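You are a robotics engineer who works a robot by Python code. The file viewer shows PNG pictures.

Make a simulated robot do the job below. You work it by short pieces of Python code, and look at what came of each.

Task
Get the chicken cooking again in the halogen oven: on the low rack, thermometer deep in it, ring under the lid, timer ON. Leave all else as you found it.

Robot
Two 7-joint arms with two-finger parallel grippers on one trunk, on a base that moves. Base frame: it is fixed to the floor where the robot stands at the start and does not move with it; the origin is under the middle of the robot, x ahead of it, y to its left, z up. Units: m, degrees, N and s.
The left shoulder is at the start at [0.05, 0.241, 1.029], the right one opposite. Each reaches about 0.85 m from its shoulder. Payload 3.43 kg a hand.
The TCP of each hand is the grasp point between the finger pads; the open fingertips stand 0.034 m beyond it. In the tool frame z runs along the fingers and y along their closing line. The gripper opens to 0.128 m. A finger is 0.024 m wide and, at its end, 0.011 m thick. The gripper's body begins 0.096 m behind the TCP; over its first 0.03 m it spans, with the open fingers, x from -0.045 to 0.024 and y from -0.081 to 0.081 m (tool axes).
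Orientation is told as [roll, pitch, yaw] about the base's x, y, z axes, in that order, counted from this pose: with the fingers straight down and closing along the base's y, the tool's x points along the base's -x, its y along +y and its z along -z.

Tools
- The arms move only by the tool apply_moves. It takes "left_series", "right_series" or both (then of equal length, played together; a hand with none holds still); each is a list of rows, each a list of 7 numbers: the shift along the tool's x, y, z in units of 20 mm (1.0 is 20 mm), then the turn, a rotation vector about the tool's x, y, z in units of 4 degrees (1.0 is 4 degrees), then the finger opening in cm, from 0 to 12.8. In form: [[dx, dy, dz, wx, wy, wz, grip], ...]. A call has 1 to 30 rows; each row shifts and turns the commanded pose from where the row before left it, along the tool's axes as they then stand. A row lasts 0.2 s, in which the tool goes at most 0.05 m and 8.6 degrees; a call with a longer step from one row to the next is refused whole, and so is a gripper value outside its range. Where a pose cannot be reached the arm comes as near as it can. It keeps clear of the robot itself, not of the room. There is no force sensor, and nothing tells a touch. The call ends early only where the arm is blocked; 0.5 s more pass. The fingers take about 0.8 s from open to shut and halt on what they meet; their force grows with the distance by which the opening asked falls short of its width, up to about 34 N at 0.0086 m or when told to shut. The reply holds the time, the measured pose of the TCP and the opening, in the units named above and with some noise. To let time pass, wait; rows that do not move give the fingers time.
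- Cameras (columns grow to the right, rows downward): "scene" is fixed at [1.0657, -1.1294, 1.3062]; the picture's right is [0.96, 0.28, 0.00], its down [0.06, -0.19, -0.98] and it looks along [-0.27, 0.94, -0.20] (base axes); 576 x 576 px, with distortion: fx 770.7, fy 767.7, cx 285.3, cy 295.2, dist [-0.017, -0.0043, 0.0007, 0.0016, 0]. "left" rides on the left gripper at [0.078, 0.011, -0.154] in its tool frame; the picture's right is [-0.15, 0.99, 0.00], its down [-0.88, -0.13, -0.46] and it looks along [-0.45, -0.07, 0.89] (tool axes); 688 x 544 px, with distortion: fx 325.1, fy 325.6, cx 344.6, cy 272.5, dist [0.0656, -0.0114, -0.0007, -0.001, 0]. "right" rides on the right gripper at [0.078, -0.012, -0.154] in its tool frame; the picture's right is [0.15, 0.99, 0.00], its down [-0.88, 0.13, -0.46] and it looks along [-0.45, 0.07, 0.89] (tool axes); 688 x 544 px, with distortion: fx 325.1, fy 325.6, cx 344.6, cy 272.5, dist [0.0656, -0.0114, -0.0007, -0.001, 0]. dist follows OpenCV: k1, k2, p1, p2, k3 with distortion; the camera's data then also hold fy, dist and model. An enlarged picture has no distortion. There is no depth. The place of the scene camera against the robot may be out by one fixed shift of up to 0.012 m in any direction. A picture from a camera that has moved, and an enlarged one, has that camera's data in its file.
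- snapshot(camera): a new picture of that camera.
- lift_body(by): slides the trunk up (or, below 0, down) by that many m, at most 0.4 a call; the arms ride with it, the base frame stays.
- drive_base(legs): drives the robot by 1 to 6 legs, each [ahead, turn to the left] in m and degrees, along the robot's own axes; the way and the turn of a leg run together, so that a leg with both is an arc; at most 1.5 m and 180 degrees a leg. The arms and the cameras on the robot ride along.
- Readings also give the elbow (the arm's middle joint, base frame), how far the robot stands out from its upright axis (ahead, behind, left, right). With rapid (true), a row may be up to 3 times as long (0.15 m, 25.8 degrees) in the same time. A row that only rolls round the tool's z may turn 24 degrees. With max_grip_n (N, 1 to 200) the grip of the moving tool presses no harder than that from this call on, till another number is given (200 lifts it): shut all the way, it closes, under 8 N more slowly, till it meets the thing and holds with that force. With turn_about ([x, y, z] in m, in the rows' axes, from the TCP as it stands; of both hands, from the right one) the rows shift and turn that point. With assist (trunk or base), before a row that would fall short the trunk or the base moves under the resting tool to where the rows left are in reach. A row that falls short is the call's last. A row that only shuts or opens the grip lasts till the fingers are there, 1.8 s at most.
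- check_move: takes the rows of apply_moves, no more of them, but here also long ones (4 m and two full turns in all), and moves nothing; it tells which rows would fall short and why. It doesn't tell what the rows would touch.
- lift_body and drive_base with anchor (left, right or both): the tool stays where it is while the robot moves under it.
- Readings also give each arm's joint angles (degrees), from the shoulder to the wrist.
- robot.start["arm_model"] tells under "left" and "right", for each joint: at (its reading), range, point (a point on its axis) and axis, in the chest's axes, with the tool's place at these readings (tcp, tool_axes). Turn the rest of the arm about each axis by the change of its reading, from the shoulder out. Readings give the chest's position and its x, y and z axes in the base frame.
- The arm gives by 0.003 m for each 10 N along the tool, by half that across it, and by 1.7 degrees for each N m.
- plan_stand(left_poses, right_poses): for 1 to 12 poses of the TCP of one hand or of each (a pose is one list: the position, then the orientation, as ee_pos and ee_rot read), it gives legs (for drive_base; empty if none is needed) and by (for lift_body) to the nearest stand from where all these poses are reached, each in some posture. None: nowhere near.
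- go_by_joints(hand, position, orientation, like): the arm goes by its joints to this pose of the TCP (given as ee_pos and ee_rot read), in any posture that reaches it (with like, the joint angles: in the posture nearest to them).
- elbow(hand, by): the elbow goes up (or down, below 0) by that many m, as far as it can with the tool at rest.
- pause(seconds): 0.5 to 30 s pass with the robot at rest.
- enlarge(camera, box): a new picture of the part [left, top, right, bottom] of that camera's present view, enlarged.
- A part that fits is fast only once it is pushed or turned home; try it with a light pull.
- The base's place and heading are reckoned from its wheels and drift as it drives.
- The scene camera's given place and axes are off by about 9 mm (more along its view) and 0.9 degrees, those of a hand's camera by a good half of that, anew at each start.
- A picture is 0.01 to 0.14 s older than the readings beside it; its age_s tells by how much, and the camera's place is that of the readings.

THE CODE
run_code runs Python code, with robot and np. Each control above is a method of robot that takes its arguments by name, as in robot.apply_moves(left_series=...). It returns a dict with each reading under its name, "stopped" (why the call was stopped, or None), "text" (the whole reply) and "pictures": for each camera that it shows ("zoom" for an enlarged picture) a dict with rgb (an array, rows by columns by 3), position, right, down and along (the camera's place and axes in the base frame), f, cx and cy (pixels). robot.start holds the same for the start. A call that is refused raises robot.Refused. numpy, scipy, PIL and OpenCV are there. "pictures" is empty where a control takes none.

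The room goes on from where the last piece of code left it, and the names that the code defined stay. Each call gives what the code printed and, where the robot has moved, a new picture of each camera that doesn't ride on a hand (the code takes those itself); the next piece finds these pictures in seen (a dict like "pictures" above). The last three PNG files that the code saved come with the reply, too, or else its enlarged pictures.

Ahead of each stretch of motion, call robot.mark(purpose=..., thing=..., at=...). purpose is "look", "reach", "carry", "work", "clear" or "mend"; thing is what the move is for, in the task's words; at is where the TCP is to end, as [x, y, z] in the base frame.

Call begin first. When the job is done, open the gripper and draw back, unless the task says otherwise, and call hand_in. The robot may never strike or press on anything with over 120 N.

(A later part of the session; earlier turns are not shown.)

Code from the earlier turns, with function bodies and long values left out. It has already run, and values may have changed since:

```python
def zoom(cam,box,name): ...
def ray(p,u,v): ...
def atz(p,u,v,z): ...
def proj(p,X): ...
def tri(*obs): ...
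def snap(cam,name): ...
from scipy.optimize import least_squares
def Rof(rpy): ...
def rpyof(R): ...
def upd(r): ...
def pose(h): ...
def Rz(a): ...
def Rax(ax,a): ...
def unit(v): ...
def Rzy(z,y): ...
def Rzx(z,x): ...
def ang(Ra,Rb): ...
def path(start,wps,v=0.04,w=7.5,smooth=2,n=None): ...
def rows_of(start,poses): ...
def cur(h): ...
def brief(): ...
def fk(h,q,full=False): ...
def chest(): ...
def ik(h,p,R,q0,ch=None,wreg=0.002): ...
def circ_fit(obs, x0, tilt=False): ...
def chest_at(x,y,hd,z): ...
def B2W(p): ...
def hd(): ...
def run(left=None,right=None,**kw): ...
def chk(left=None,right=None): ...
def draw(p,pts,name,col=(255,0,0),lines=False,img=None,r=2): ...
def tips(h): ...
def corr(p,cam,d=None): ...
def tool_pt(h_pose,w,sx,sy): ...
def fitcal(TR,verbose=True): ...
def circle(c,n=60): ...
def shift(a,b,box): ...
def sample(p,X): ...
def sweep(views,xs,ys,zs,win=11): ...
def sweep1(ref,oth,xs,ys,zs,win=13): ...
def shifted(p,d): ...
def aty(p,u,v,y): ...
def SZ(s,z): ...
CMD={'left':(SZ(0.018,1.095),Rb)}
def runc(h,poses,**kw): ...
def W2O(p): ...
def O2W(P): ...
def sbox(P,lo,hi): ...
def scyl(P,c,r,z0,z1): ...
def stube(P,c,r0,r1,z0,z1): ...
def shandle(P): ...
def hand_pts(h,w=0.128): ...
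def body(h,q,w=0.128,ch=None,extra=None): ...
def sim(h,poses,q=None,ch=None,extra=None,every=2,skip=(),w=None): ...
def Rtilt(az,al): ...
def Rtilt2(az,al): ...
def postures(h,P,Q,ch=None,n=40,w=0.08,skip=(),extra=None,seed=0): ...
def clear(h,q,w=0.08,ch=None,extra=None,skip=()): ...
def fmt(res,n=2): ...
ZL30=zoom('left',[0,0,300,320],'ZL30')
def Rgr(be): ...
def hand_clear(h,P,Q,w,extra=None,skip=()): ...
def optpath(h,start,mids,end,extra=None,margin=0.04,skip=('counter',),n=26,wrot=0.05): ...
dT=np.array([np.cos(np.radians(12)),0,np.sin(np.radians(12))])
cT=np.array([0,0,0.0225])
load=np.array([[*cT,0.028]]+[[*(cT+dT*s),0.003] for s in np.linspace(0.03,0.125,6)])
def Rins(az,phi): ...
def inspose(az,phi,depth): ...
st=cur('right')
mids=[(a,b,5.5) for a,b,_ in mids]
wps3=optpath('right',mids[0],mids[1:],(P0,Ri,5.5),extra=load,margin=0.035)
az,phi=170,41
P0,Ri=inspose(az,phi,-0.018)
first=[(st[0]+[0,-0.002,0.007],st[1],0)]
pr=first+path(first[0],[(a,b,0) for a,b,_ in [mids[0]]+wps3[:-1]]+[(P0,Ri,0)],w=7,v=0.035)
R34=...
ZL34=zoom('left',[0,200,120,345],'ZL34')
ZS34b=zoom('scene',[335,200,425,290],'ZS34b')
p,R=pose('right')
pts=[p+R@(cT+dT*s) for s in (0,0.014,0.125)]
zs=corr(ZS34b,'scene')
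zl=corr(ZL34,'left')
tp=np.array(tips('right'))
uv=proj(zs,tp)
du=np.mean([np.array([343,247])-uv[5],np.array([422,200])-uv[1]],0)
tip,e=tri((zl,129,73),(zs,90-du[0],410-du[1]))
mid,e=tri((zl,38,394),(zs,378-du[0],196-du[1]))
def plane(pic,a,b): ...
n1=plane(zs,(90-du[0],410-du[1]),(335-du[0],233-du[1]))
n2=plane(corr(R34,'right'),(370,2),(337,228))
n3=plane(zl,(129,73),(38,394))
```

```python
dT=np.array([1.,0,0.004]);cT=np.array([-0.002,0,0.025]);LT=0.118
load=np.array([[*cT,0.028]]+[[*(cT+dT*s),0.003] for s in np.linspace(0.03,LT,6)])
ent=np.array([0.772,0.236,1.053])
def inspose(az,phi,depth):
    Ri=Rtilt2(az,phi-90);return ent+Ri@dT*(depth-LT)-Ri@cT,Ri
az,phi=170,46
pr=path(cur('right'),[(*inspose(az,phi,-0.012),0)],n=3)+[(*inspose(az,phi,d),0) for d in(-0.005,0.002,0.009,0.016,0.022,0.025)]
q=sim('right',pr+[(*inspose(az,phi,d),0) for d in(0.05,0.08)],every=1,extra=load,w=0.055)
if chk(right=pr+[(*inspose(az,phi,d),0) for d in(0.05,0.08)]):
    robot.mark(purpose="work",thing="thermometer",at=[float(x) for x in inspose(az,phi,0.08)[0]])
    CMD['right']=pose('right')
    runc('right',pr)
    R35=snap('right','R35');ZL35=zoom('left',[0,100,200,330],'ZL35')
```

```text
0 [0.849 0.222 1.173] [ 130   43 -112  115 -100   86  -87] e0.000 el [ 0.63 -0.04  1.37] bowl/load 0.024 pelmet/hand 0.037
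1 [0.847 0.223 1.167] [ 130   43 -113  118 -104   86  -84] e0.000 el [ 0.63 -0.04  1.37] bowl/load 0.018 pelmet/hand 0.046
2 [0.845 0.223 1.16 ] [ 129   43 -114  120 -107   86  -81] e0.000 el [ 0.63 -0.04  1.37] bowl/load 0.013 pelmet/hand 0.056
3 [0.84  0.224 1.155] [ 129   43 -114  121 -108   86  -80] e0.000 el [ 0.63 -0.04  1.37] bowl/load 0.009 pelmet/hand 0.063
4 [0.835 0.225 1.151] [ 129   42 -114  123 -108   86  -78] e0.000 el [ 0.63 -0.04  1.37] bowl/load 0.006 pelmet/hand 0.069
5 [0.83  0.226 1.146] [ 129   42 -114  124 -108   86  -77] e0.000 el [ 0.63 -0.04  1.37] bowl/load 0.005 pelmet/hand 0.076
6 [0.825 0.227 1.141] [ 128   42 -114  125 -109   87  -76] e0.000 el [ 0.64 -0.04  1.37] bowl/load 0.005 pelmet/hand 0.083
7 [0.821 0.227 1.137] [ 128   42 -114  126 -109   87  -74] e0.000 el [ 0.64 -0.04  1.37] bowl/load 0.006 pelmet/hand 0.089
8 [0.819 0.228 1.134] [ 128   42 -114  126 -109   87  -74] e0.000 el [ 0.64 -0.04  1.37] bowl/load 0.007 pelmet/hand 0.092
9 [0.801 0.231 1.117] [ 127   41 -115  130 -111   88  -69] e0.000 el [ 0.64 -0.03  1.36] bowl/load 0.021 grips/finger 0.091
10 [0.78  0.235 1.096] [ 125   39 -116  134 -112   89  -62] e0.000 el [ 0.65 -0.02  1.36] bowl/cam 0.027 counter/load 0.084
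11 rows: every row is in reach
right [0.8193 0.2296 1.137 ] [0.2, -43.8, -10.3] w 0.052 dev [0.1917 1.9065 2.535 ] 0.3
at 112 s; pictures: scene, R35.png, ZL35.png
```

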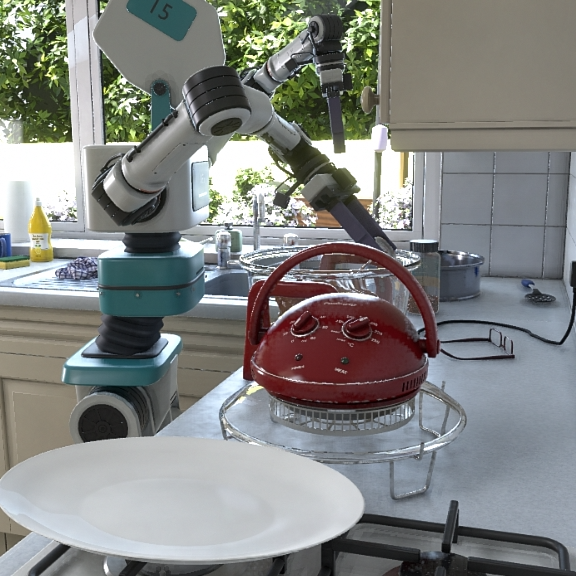

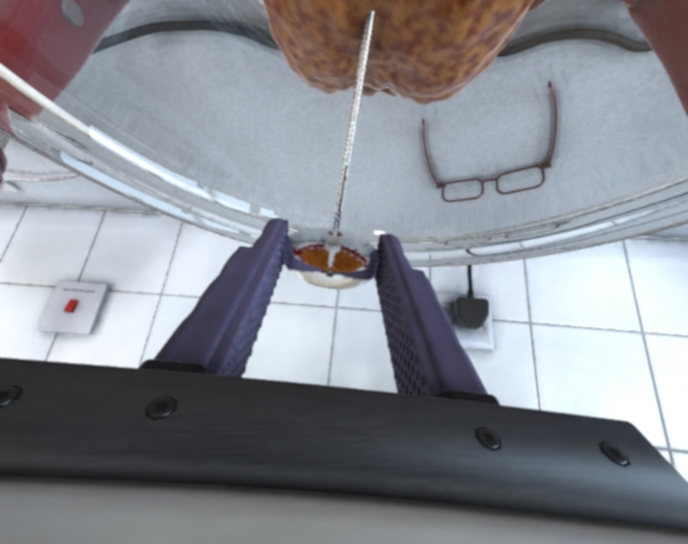

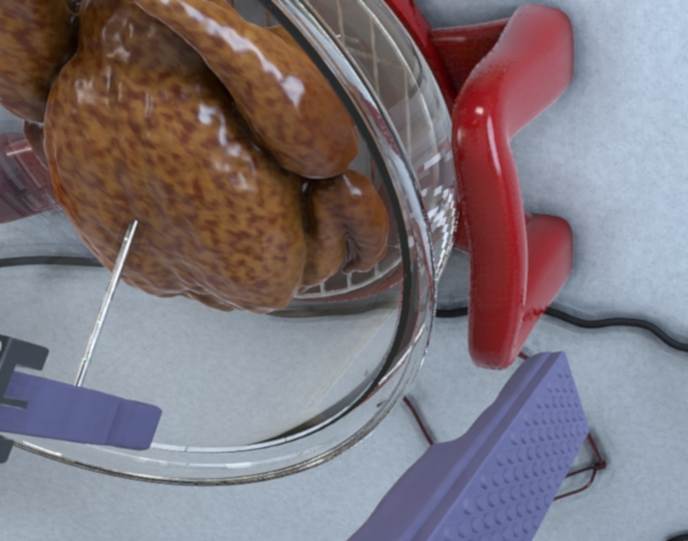

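```python
p,R=pose('right')
E,e=tri((corr(R35,'right'),373,12),(corr(ZL35,'left'),135,222));print(E,e,R.T@(E-p))
a=zoom('right',[270,0,450,300],'a')
```

```text
[0.7579 0.2416 1.0491] [0.0018 0.0018] [0.106  0.0007 0.0201]
at 112 s; pictures: a.png
```

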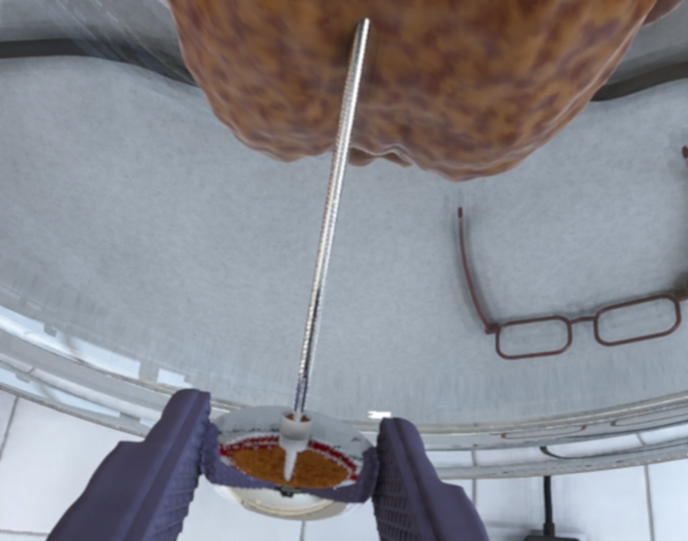

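```python
runc('right',[(*inspose(az,phi,d),0) for d in(0.03,0.037,0.045,0.053,0.058)])
R36=snap('right','R36');ZL36=zoom('left',[0,100,200,330],'ZL36')
```

```text
right [0.7961 0.2325 1.1141] [0.2, -44.0, -10.4] w 0.052 dev [0.2789 0.7003 2.6537] 0.3
at 114 s; pictures: scene, R36.png, ZL36.png
```

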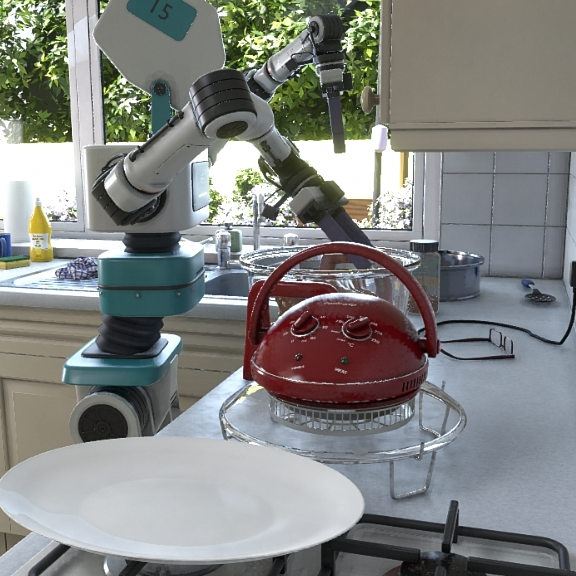

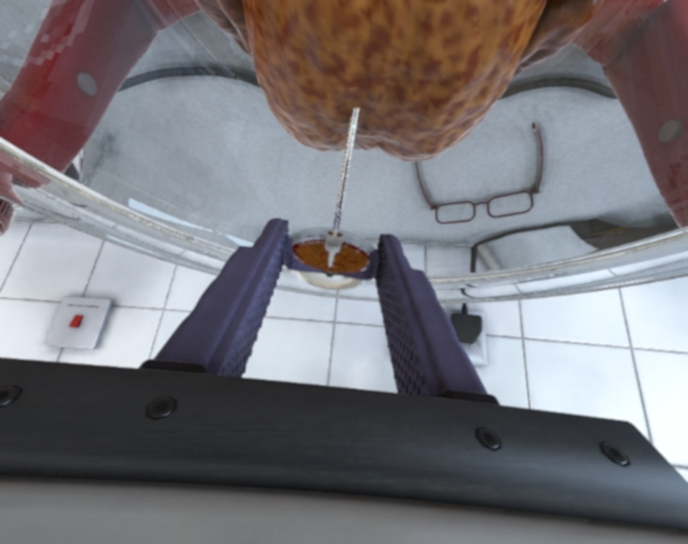

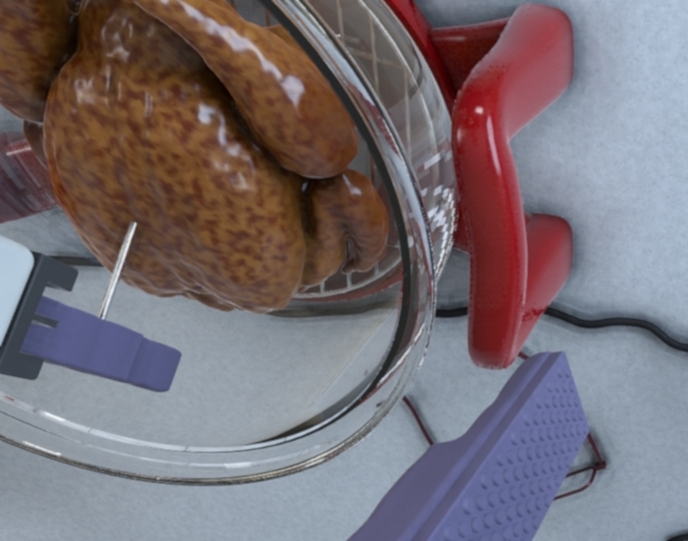

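```python
sim('right',[(*inspose(az,phi,0.093),0)],extra=load,w=0.055)
runc('right',[(*inspose(az,phi,d),0) for d in(0.063,0.071,0.079,0.087,0.092)])
R37=snap('right','R37');ZL37=zoom('left',[0,100,200,330],'ZL37')
p,R=pose('right');print('entry in tool',R.T@(E-p))
```

```text
0 [0.771 0.236 1.087] [ 124   38 -117  136 -113   89  -59] e0.000 el [ 0.65 -0.01  1.36] bowl/cam 0.016 counter/load 0.075
right [0.78   0.2345 1.0949] [0.6, -45.2, -11.0] w 0.0518 dev [ 8.1719 -1.5303  7.1699] 1.4
entry in tool [0.0488 0.0025 0.0159]
at 115 s; pictures: scene, R37.png, ZL37.png
```

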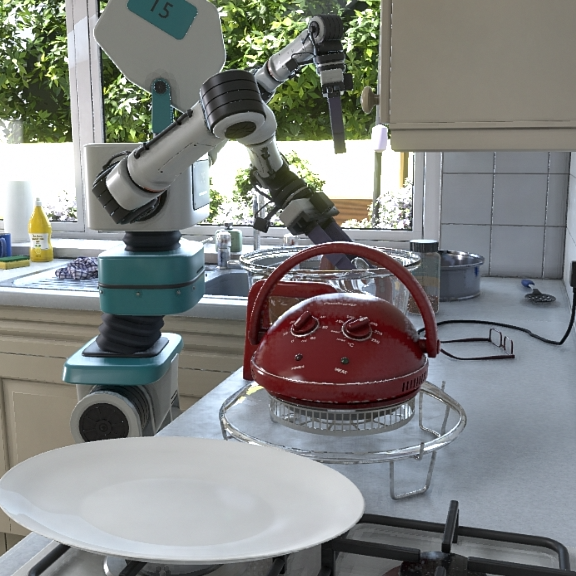

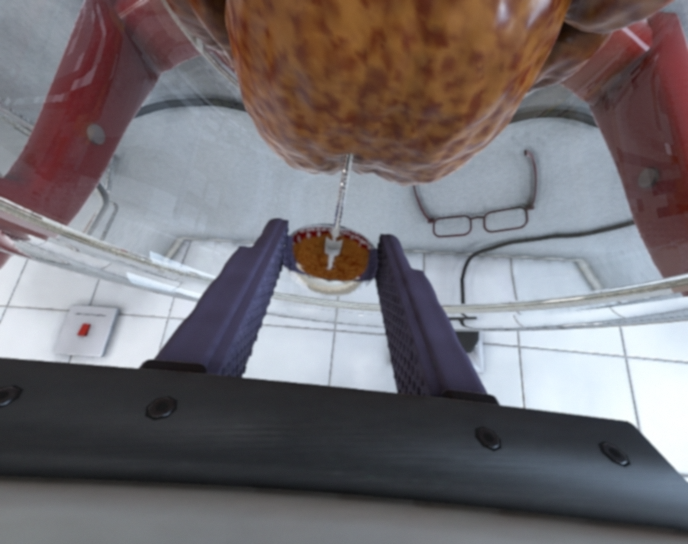

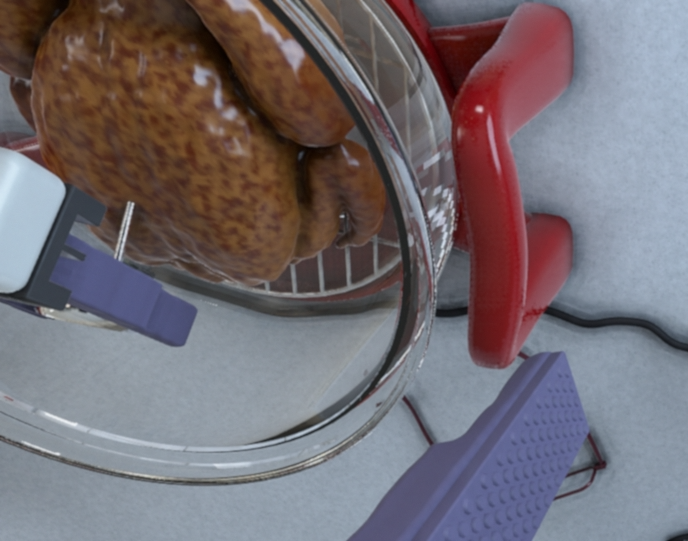

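```python
ZR37=zoom('right',[250,120,430,310],'a')
r37=corr(R37,'right');zl=corr(ZL37,'left')
E2,e=tri((r37,350,155),(zl,131,203));print(E2,e,R.T@(E2-p))
ZL37b=zoom('left',[0,0,300,320],'b')
ZS37=zoom('scene',[240,200,430,330],'c')
```

```text
[0.751  0.2422 1.0476] [0.0016 0.0016] [0.0547 0.0019 0.0121]
at 115 s; pictures: a.png, b.png, c.png
```

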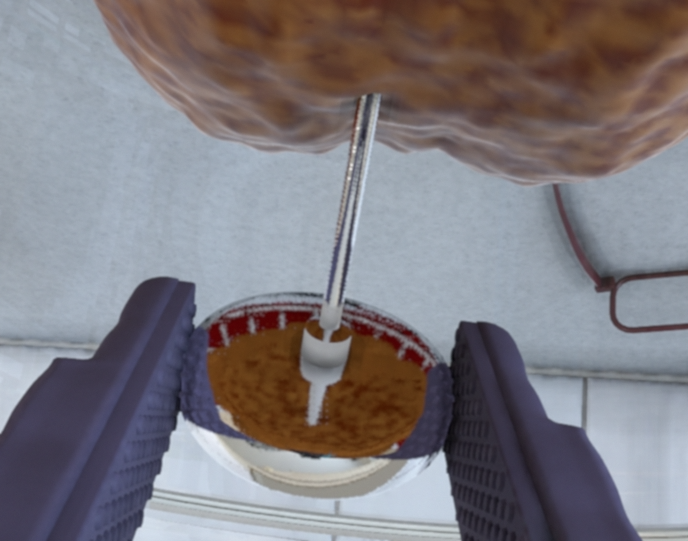

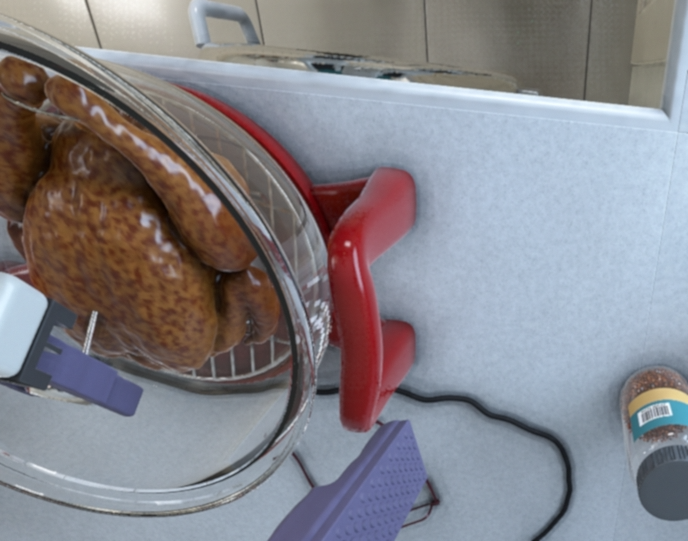

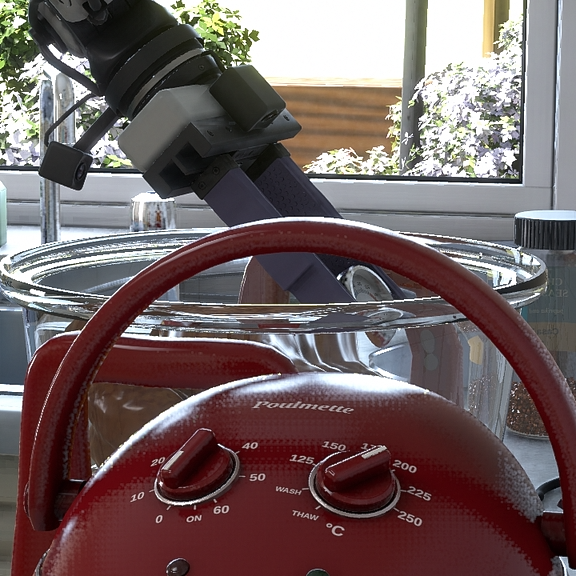

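```python
runc('right',[(*inspose(az,phi,d),0) for d in(0.087,0.083,0.081)])
R38=snap('right','R38');ZL38=zoom('left',[0,100,200,330],'ZL38');ZL38b=zoom('left',[0,0,300,320],'ZL38b')
```

```text
right [0.7815 0.234  1.0954] [0.4, -44.6, -10.5] w 0.0518 dev [ 1.9095 -0.6616 -0.003 ] 0.7
at 116 s; pictures: scene, R38.png, ZL38.png, ZL38b.png
```

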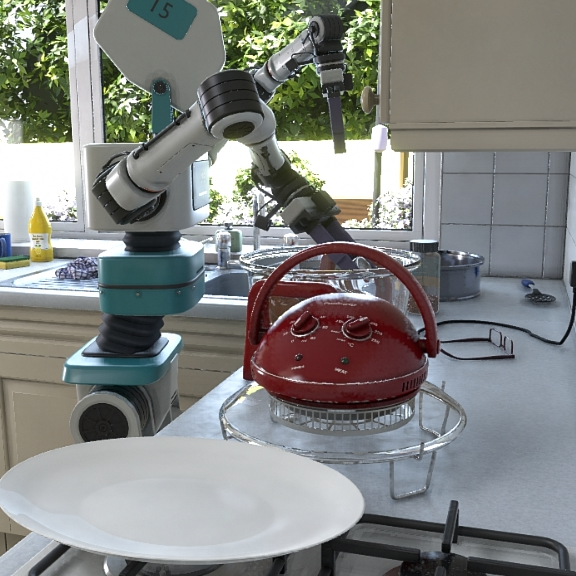

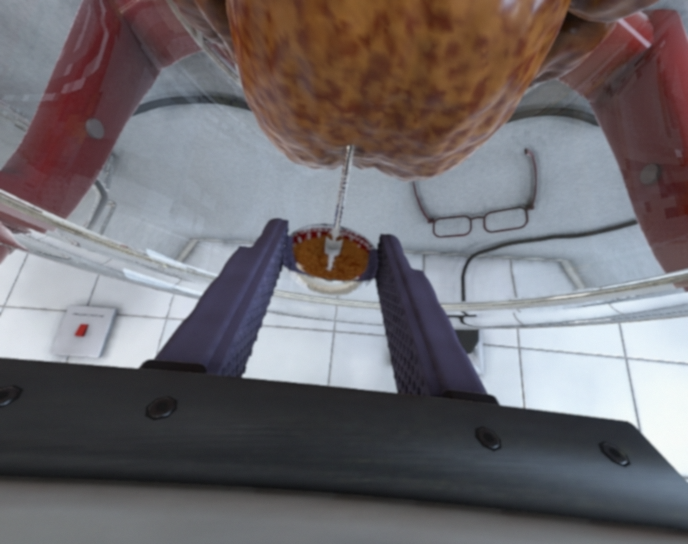

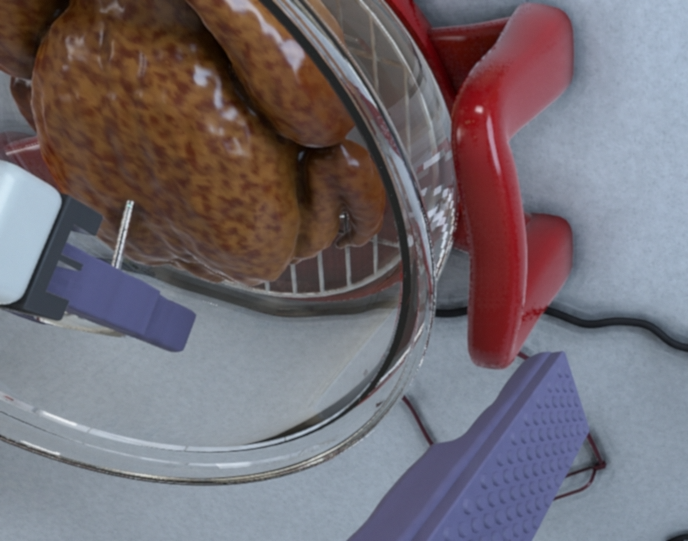

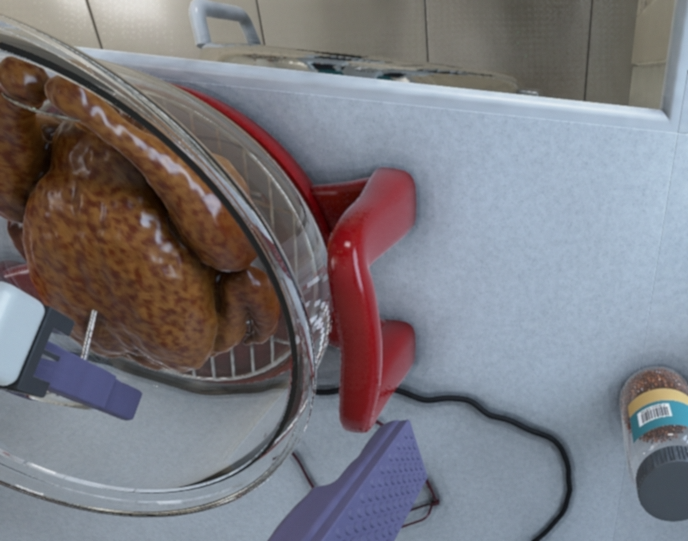

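```python
robot.mark(purpose="clear",thing="thermometer",at=[0.68,0.17,1.26])
Pc,Rc_=CMD['right']
runc('right',[(Pc,Rc_,7.2)])
R39=snap('right','R39');ZL39=zoom('left',[0,0,300,320],'ZL39')
```

```text
right [0.7791 0.2342 1.0948] [-0.3, -43.7, -9.6] w 0.0719 dev [-0.4905 -0.4616 -0.603 ] 0.4
at 117 s; pictures: scene, R39.png, ZL39.png
```

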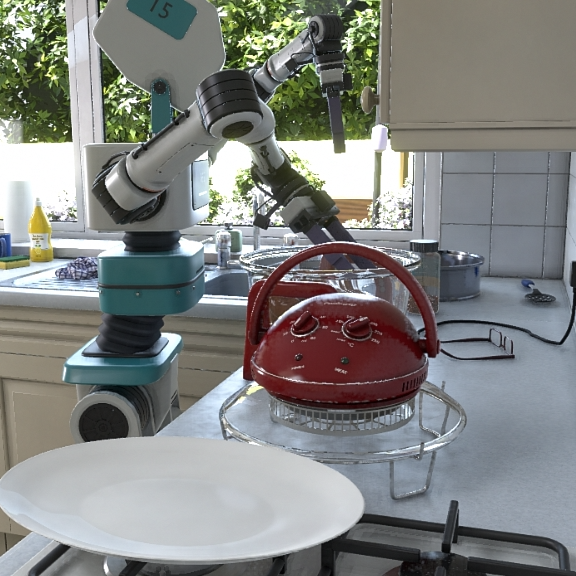

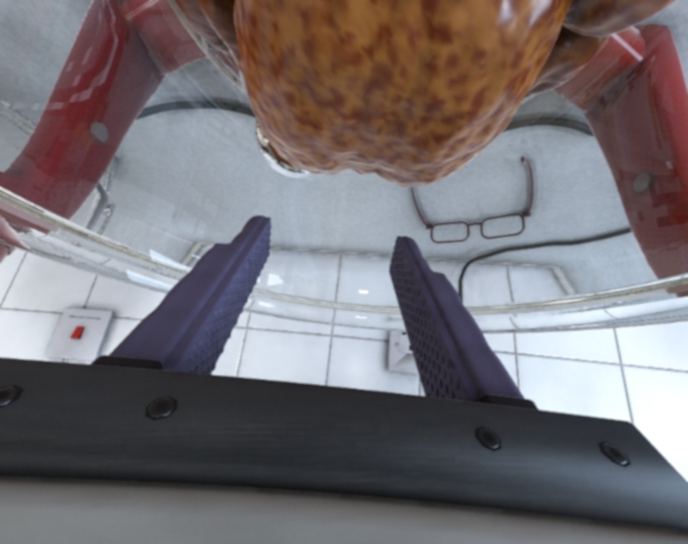

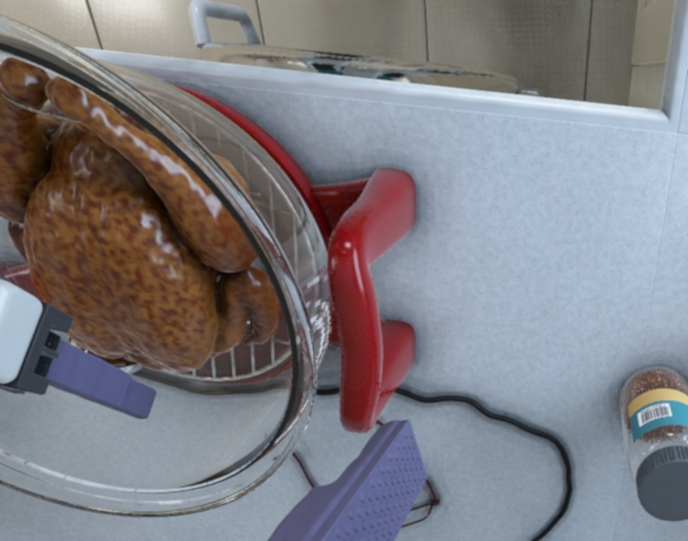

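```python
a=zoom('right',[200,80,400,238],'a')
b=zoom('left',[0,170,140,281],'b')
c=zoom('scene',[330,240,430,340],'c')
```

```text
at 117 s; pictures: a.png, b.png, c.png
```

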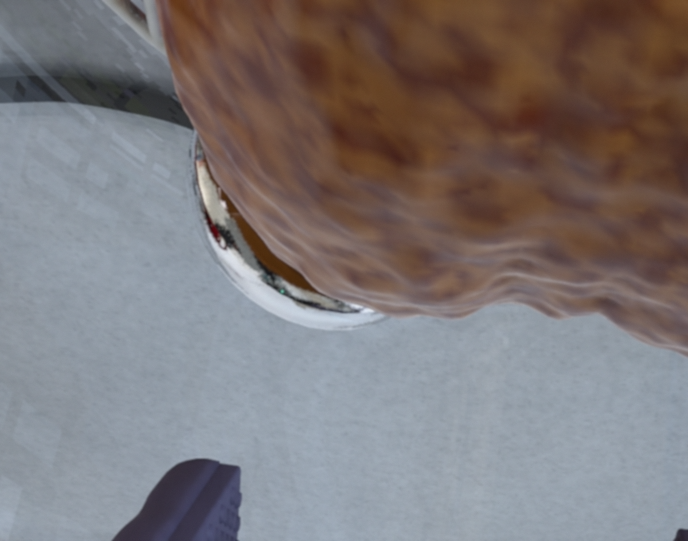

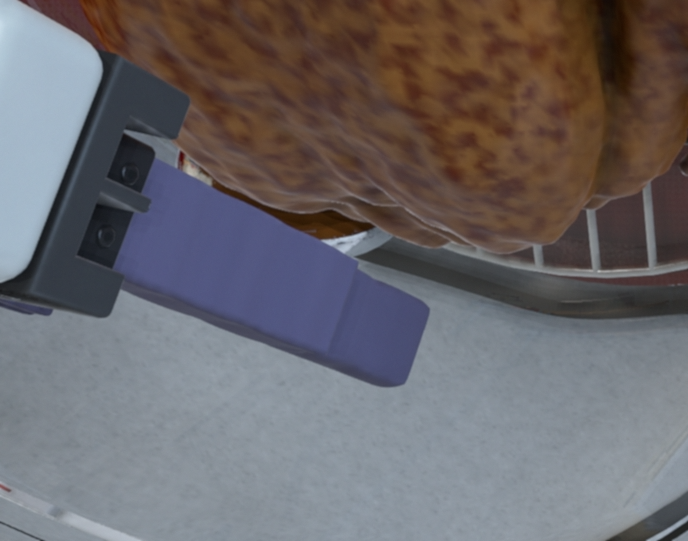

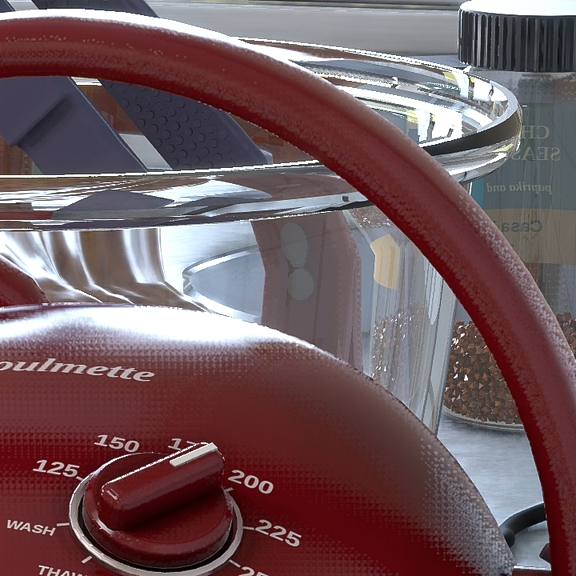

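```python
robot.mark(purpose="mend",thing="thermometer",at=[0.78,0.225,1.13])
p,R=pose('right')
pr=path(cur('right'),[(p-0.03*R[:,2],R,7.2),(np.array([0.785,0.225,1.135]),Rof([0,-3,-15]),7.2)],w=7)
sim('right',pr,every=2)
if chk(right=pr):
    run(right=pr)
    R40=snap('right','R40');ZR40=zoom('right',[200,60,480,290],'ZR40');ZL40=zoom('left',[0,130,200,300],'ZL40')
```

```text
0 [0.767 0.236 1.108] [ 127   38 -115  135 -109   89  -62] e0.000 el [ 0.64 -0.02  1.37] bowl/cam 0.038 grips/finger 0.087
2 [0.766 0.234 1.122] [ 128   42 -110  128  -95   88  -73] e0.000 el [ 0.63 -0.04  1.37] bowl/finger 0.055 grips/finger 0.089
4 [0.774 0.23  1.128] [ 126   45 -108  117  -83   88  -85] e0.000 el [ 0.64 -0.05  1.36] bowl/finger 0.052 pelmet/hand 0.080
6 [0.783 0.226 1.134] [ 123   44 -106  104  -72   92  -95] e0.000 el [ 0.64 -0.04  1.35] door/wrist 0.039 pelmet/hand 0.040
7 [0.785 0.225 1.135] [ 122   44 -106  100  -69   93  -97] e0.000 el [ 0.64 -0.04  1.35] door/wrist 0.024 pelmet/hand 0.032
8 rows: every row is in reach
left [0.664, 0.5964, 1.3195] [-0.1, -7.2, 14.4] w 0.1279 q [142.7, 31.3, -104.1, 82.1, -53.1, 105.7, -128.7] el [0.4116, 0.7512, 1.4396]
right [0.7849, 0.2256, 1.1346] [0.1, -2.8, -15.3] w 0.0719 q [123.4, 43.5, -106.8, 100.2, -68.2, 92.4, -96.9] el [0.6482, -0.041, 1.3486]
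base [0.2897, 0.3203, 14.4] chest [0.2921, 0.324, 1.2234] t 119.0 stopped None
at 119 s; pictures: scene, R40.png, ZR40.png, ZL40.png
```

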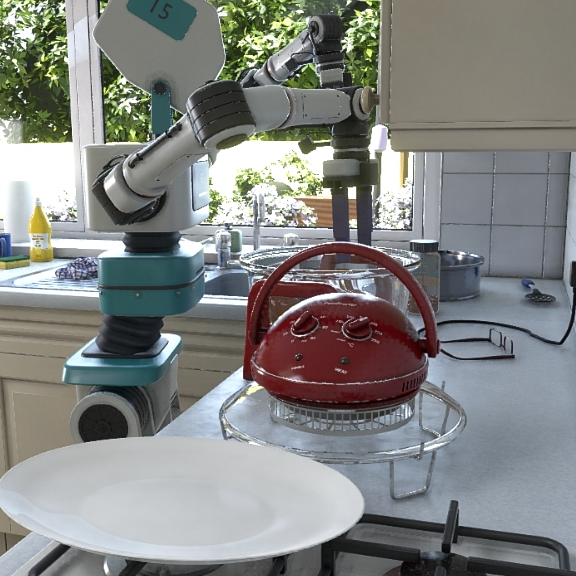

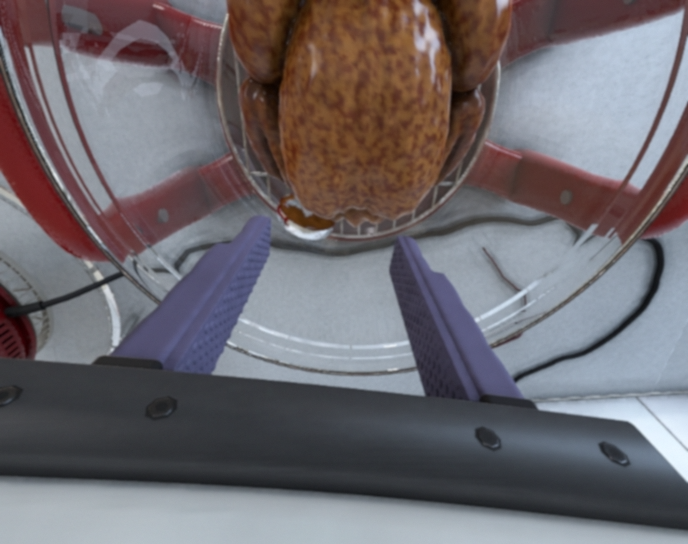

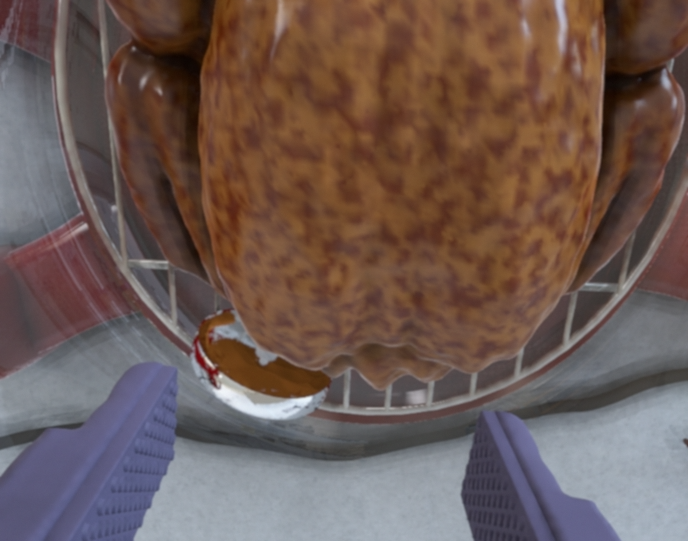

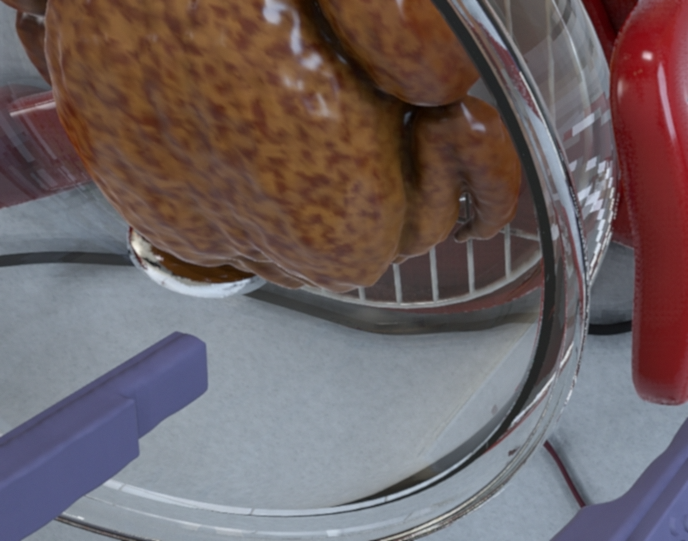

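```python
ZR40b=zoom('right',[245,160,395,279],'ZR40b');ZL40b=zoom('left',[15,175,115,254],'ZL40b')
z39=corr(a,'right')
```

```text
at 119 s; pictures: ZR40b.png, ZL40b.png
```

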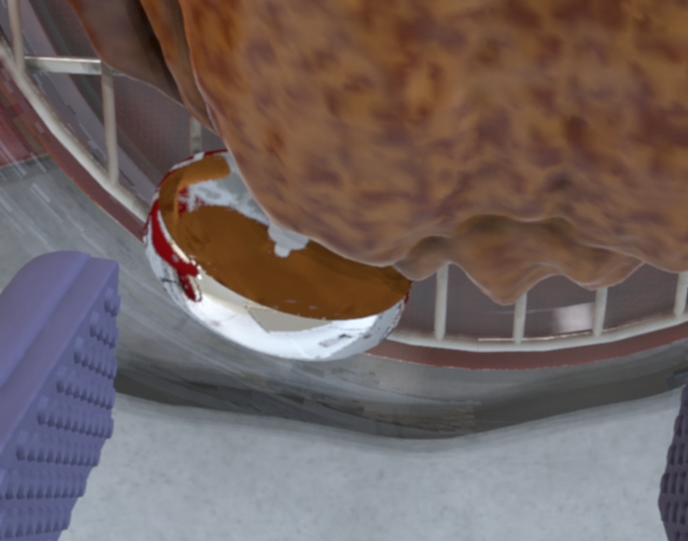

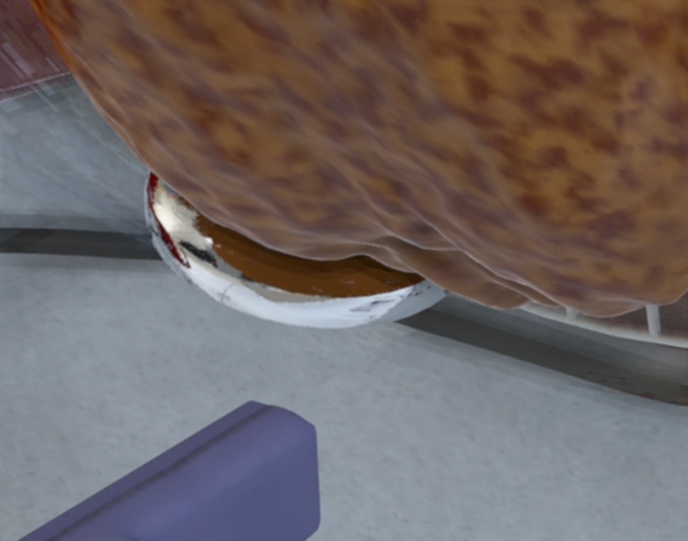

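```python
zr,zl=corr(ZR40b,'right'),corr(ZL40b,'left')
edge=[(zr,158,200),(zr,175,168),(zr,205,153),(zr,168,240),(zr,200,272),(zr,250,300),(zr,310,317),(zr,370,316),(zr,405,297),(zl,215,245),(zl,250,277),(zl,320,295),(zl,380,293),(zl,420,283),(z39,228,205),(z39,260,260),(z39,320,293)]
def fdial(x):
    n=np.array([np.cos(x[3])*np.cos(x[4]),np.sin(x[3])*np.cos(x[4]),np.sin(x[4])]);res=[]
    u=unit(np.cross(n,[0,0,1]));v=np.cross(n,u);a_=np.linspace(0,2*np.pi,720)
    Cc=x[:3]+0.0255*(np.outer(np.cos(a_),u)+np.outer(np.sin(a_),v))
    for pic,uu,vv in edge:
        o,d=ray(pic,uu,vv);res.append(np.linalg.norm(np.cross(Cc-o,d),axis=1).min())
    return res
s=least_squares(fdial,[0.80,0.21,0.995,np.radians(150),0],x_scale=[.01,.01,.01,.2,.2],diff_step=1e-3);print(s.x[:3],np.degrees(s.x[3:]),np.abs(s.fun).max())
z30,z39l=corr(ZL30,'left'),corr(ZL39,'left')
for n,a_,b_,z in[('knob-',(27,117),(22,80),1.057),('knob+',(72,131),(66,95),1.06),('elbow+',(256,292),(255,268),1.02),('front+',(195,392),(190,369),1.02),('thigh',(240,296),(236,272),1.01)]: print(n,atz(z30,*a_,z),atz(z39l,*b_,z))
z40=corr(ZR40,'right')
for n,u,v,z in[('neck',380,388,1.005),('shoulder-',315,370,1.02),('shoulder-side',235,305,1.02),('wingtip-',205,280,.99),('shoulder+',480,370,1.02),('wingtip+',575,290,.99)]: print(n,atz(z40,u,v,z))
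pts=np.array([atz(corr(R40,'right'),u,v,0.965) for u,v in [(218,70),(224,130),(250,185),(360,238),(420,218),(470,165),(497,90)]])
s2=least_squares(lambda x:np.hypot(*(pts[:,:2]-x[:2]).T)-x[2],[.73,.25,.116]);print('rack',s2.x)
```

```text
[0.8032 0.1963 0.9845] [147.9011  16.7717] 0.0019638561689734966
knob- [0.6214 0.2532 1.057 ] [0.6034 0.2605 1.057 ]
knob+ [0.6259 0.2792 1.06  ] [0.6083 0.285  1.06  ]
elbow+ [0.731  0.3467 1.02  ] [0.7134 0.3517 1.02  ]
front+ [0.8249 0.2762 1.02  ] [0.8041 0.2799 1.02  ]
thigh [0.7392 0.3281 1.01  ] [0.7213 0.3313 1.01  ]
neck [0.8146 0.2396 1.005 ]
shoulder- [0.7992 0.2177 1.02  ]
shoulder-side [0.7734 0.1943 1.02  ]
wingtip- [0.771  0.1798 0.99  ]
shoulder+ [0.8059 0.2751 1.02  ]
wingtip+ [0.7904 0.3152 0.99  ]
rack [0.7278 0.2501 0.1165]
at 119 s; pictures: none, as the robot has not moved
```

```python
D=np.array([0.809,0.1927,0.9825]);Rd=Rtilt2(147,-13);gd=D-0.026*Rd[:,2]
pre=gd+np.array([-0.002,0.001,0.052])
pr=path(cur('right'),[(pre+[-0.006,0.004,0.035],Rd,6.0),(pre,Rd,6.0)],v=0.025,w=6)
sim('right',pr+[(gd,Rd,6.0)],every=1)
if chk(right=pr+[(gd,Rd,6.0)]):
    robot.mark(purpose="mend",thing="thermometer",at=[float(x) for x in gd])
    run(right=pr)
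    R41=snap('right','R41');ZR41=zoom('right',[230,130,450,304],'ZR41');ZL41=zoom('left',[0,170,140,281],'ZL41')
```

```text
0 [0.786 0.222 1.129] [ 123   44 -108  102  -70   91  -94] e0.000 el [ 0.64 -0.04  1.35] door/wrist 0.027 pelmet/hand 0.034
1 [0.79  0.215 1.118] [ 124   45 -109  104  -73   90  -87] e0.000 el [ 0.64 -0.05  1.35] door/wrist 0.034 pelmet/hand 0.040
2 [0.793 0.208 1.106] [ 124   45 -111  107  -77   89  -81] e0.000 el [ 0.64 -0.05  1.35] bowl/finger 0.036 door/wrist 0.040
3 [0.796 0.202 1.092] [ 123   45 -113  108  -80   88  -76] e0.000 el [ 0.64 -0.05  1.34] bowl/finger 0.032 door/wrist 0.044
4 [0.8   0.198 1.072] [ 121   46 -114  109  -83   86  -74] e0.000 el [ 0.65 -0.05  1.34] bowl/finger 0.027 door/wrist 0.049
5 [0.802 0.197 1.06 ] [ 120   46 -115  110  -84   84  -73] e0.000 el [ 0.65 -0.05  1.33] bowl/finger 0.025 door/wrist 0.052
6 [0.804 0.196 1.008] [ 115   46 -118  111  -90   79  -71] e0.000 el [ 0.66 -0.05  1.31] bowl/hand 0.010 grips/hand 0.051
7 rows: every row is in reach
left [0.664, 0.5964, 1.3193] [0.0, -7.2, 14.4] w 0.1279 q [142.7, 31.3, -104.1, 82.2, -53.1, 105.7, -128.7] el [0.4116, 0.7512, 1.4396]
right [0.8027, 0.1954, 1.0618] [0.0, -13.3, -32.8] w 0.0599 q [119.6, 45.9, -114.2, 109.5, -84.5, 85.2, -73.7] el [0.6451, -0.0542, 1.3293]
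base [0.2897, 0.3203, 14.4] chest [0.2922, 0.324, 1.2234] t 120.5 stopped None
at 121 s; pictures: scene, R41.png, ZR41.png, ZL41.png
```

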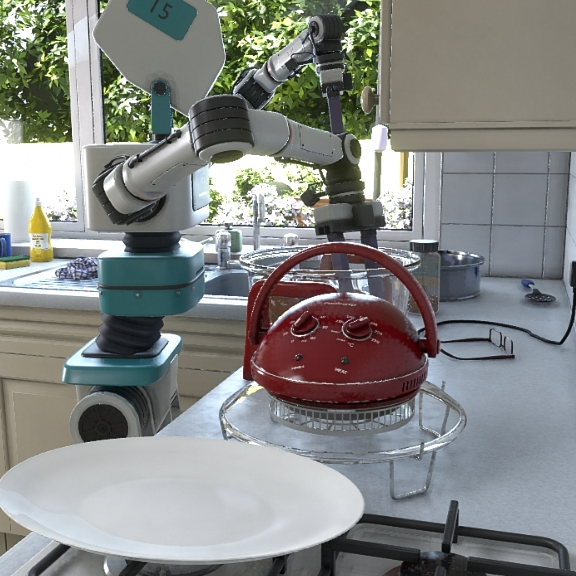

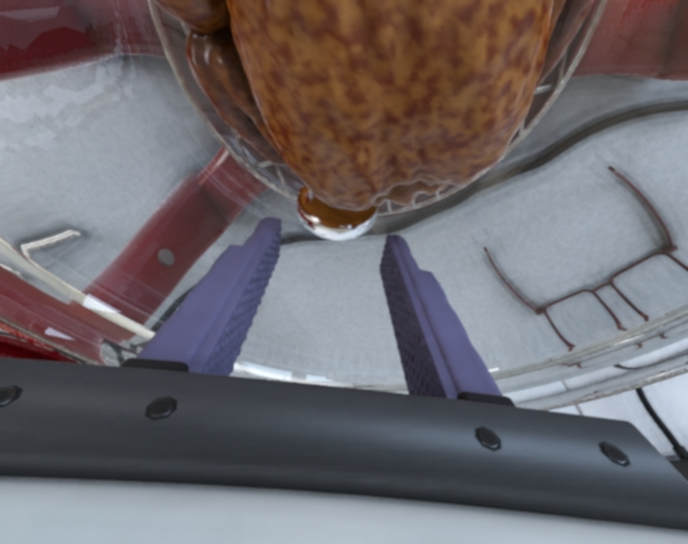

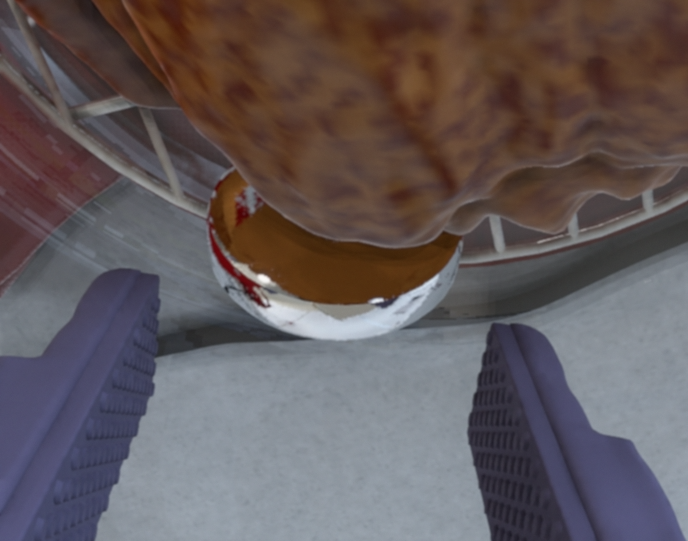

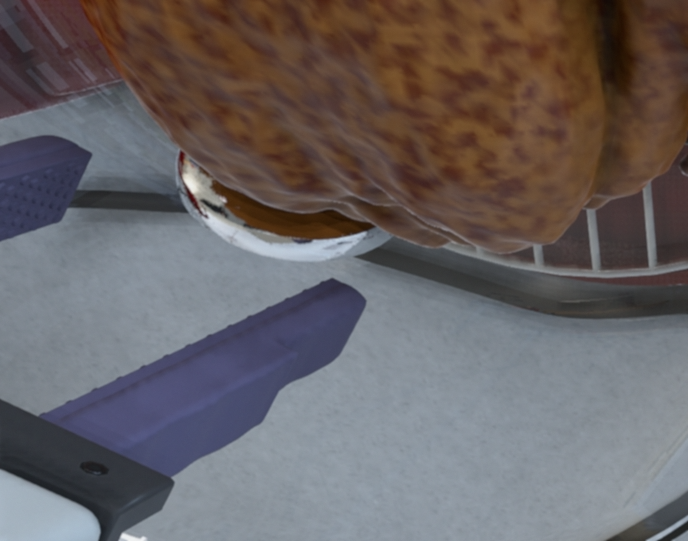

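```python
z41=corr(ZR41,'right')
edge+= [(z41,213,212),(z41,222,182),(z41,228,250),(z41,262,278),(z41,310,302),(z41,360,305),(z41,410,291),(z41,445,265),(z41,461,238)]
s=least_squares(fdial,s.x,x_scale=[.01,.01,.01,.2,.2],diff_step=1e-3);print(s.x[:3],np.degrees(s.x[3:]),np.abs(s.fun).max(),np.round(np.array(s.fun)*1000,1))
n=np.array([np.cos(s.x[3])*np.cos(s.x[4]),np.sin(s.x[3])*np.cos(s.x[4]),np.sin(s.x[4])]);D2=s.x[:3]-0.0065*n;print(D2)
p,R=pose('right');print(R.T@(D2-p))
# apparent width gives range
o,d1=ray(z41,207,225);_,d2=ray(z41,464,250);a_=np.arccos(d1@d2);print('by size',o+unit(d1+d2)*0.0275/np.sin(a_/2))
```

```text
[0.8024 0.1976 0.986 ] [149.0401  18.8023] 0.00245848066255531 [2.3 1.3 0.1 2.1 0.6 0.7 1.3 0.5 1.1 1.4 0.6 0.7 0.5 0.7 1.2 0.1 0.3 0.9
 0.2 0.4 0.5 0.2 0.2 0.5 1.4 2.5]
[0.8077 0.1945 0.9839]
[0.0134 0.0019 0.0769]
by size [0.805  0.1969 0.9924]
at 121 s; pictures: none, as the robot has not moved
```

```python
D=np.array([0.8085,0.1942,0.9855]);Rd=Rtilt2(148,-13);gd=D-0.025*Rd[:,2]
CMD['right']=pose('right');p=CMD['right'][0]
runc('right',[(p+(gd-p)*f,Rd,6.0) for f in(0.15,0.4,0.65,0.85,1.0)])
R42=snap('right','R42')
dev=pose('right')[0]-CMD['right'][0]
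if np.linalg.norm(dev)<0.004:
    runc('right',[(gd,Rd,0)])
    R43=snap('right','R43');ZL43=zoom('left',[0,0,300,320],'ZL43')
```

```text
right [0.8049 0.1974 1.0116] [0.3, -13.4, -32.6] w 0.0599 dev [1.1692 0.2199 1.7407] 0.7
right [0.8058 0.1989 1.0118] [0.3, -13.1, -32.5] w 0.0529 dev [2.0692 1.7199 1.9407] 0.5
at 124 s; pictures: scene, R42.png, R43.png, ZL43.png
```

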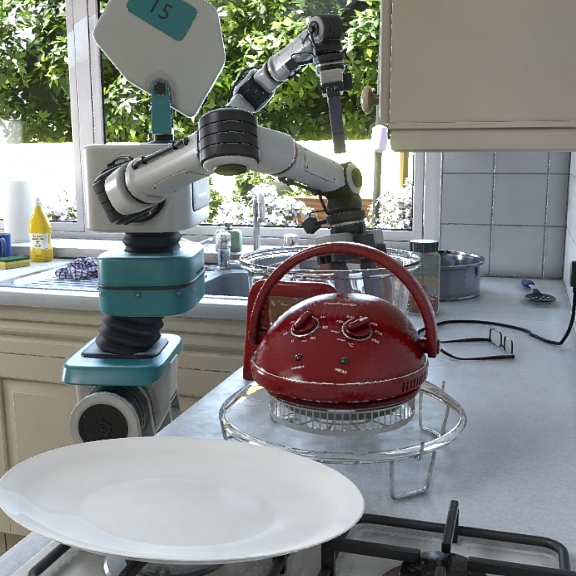

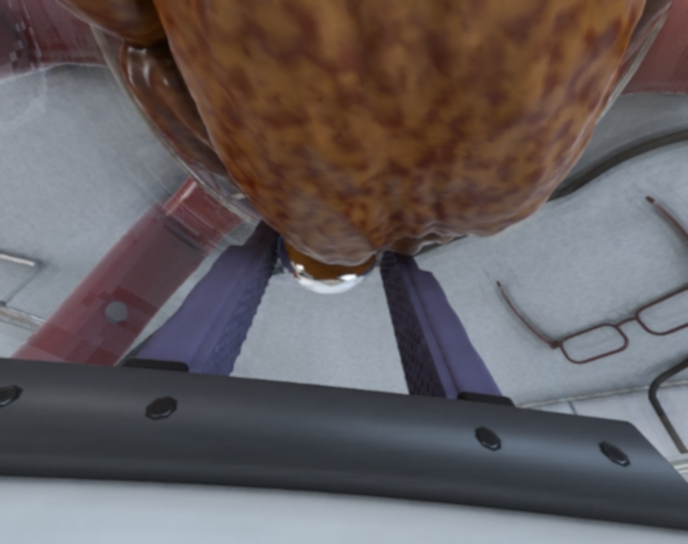

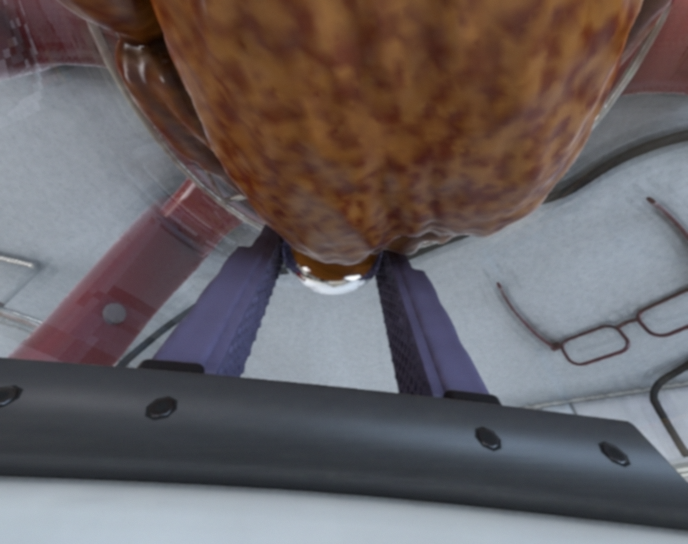

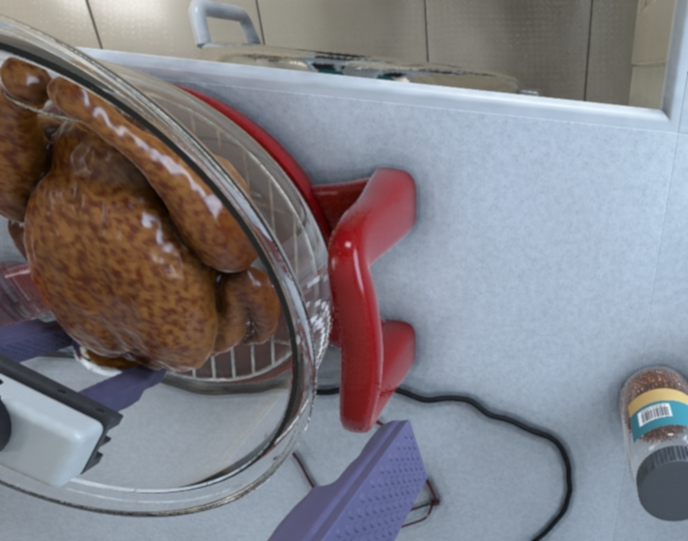

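```python
out=np.array([0.848,-0.53,0])
runc('right',[(gd+out*o+[0,0,z],Rd,0) for o,z in((0.001,0.005),(0.003,0.012),(0.005,0.02))])
R44=snap('right','R44');ZL44=zoom('left',[0,0,300,320],'ZL44')
print(shift(ZL43,ZL44,(30,170,230,330)))
```

```text
right [0.8078 0.1954 1.0292] [0.2, -13.1, -31.9] w 0.0529 dev [-0.1708  0.8699 -0.6593] 0.3
((-0.251205125132941, 0.6864736561630735), 0.8728847594501653)
at 125 s; pictures: scene, R44.png, ZL44.png
```

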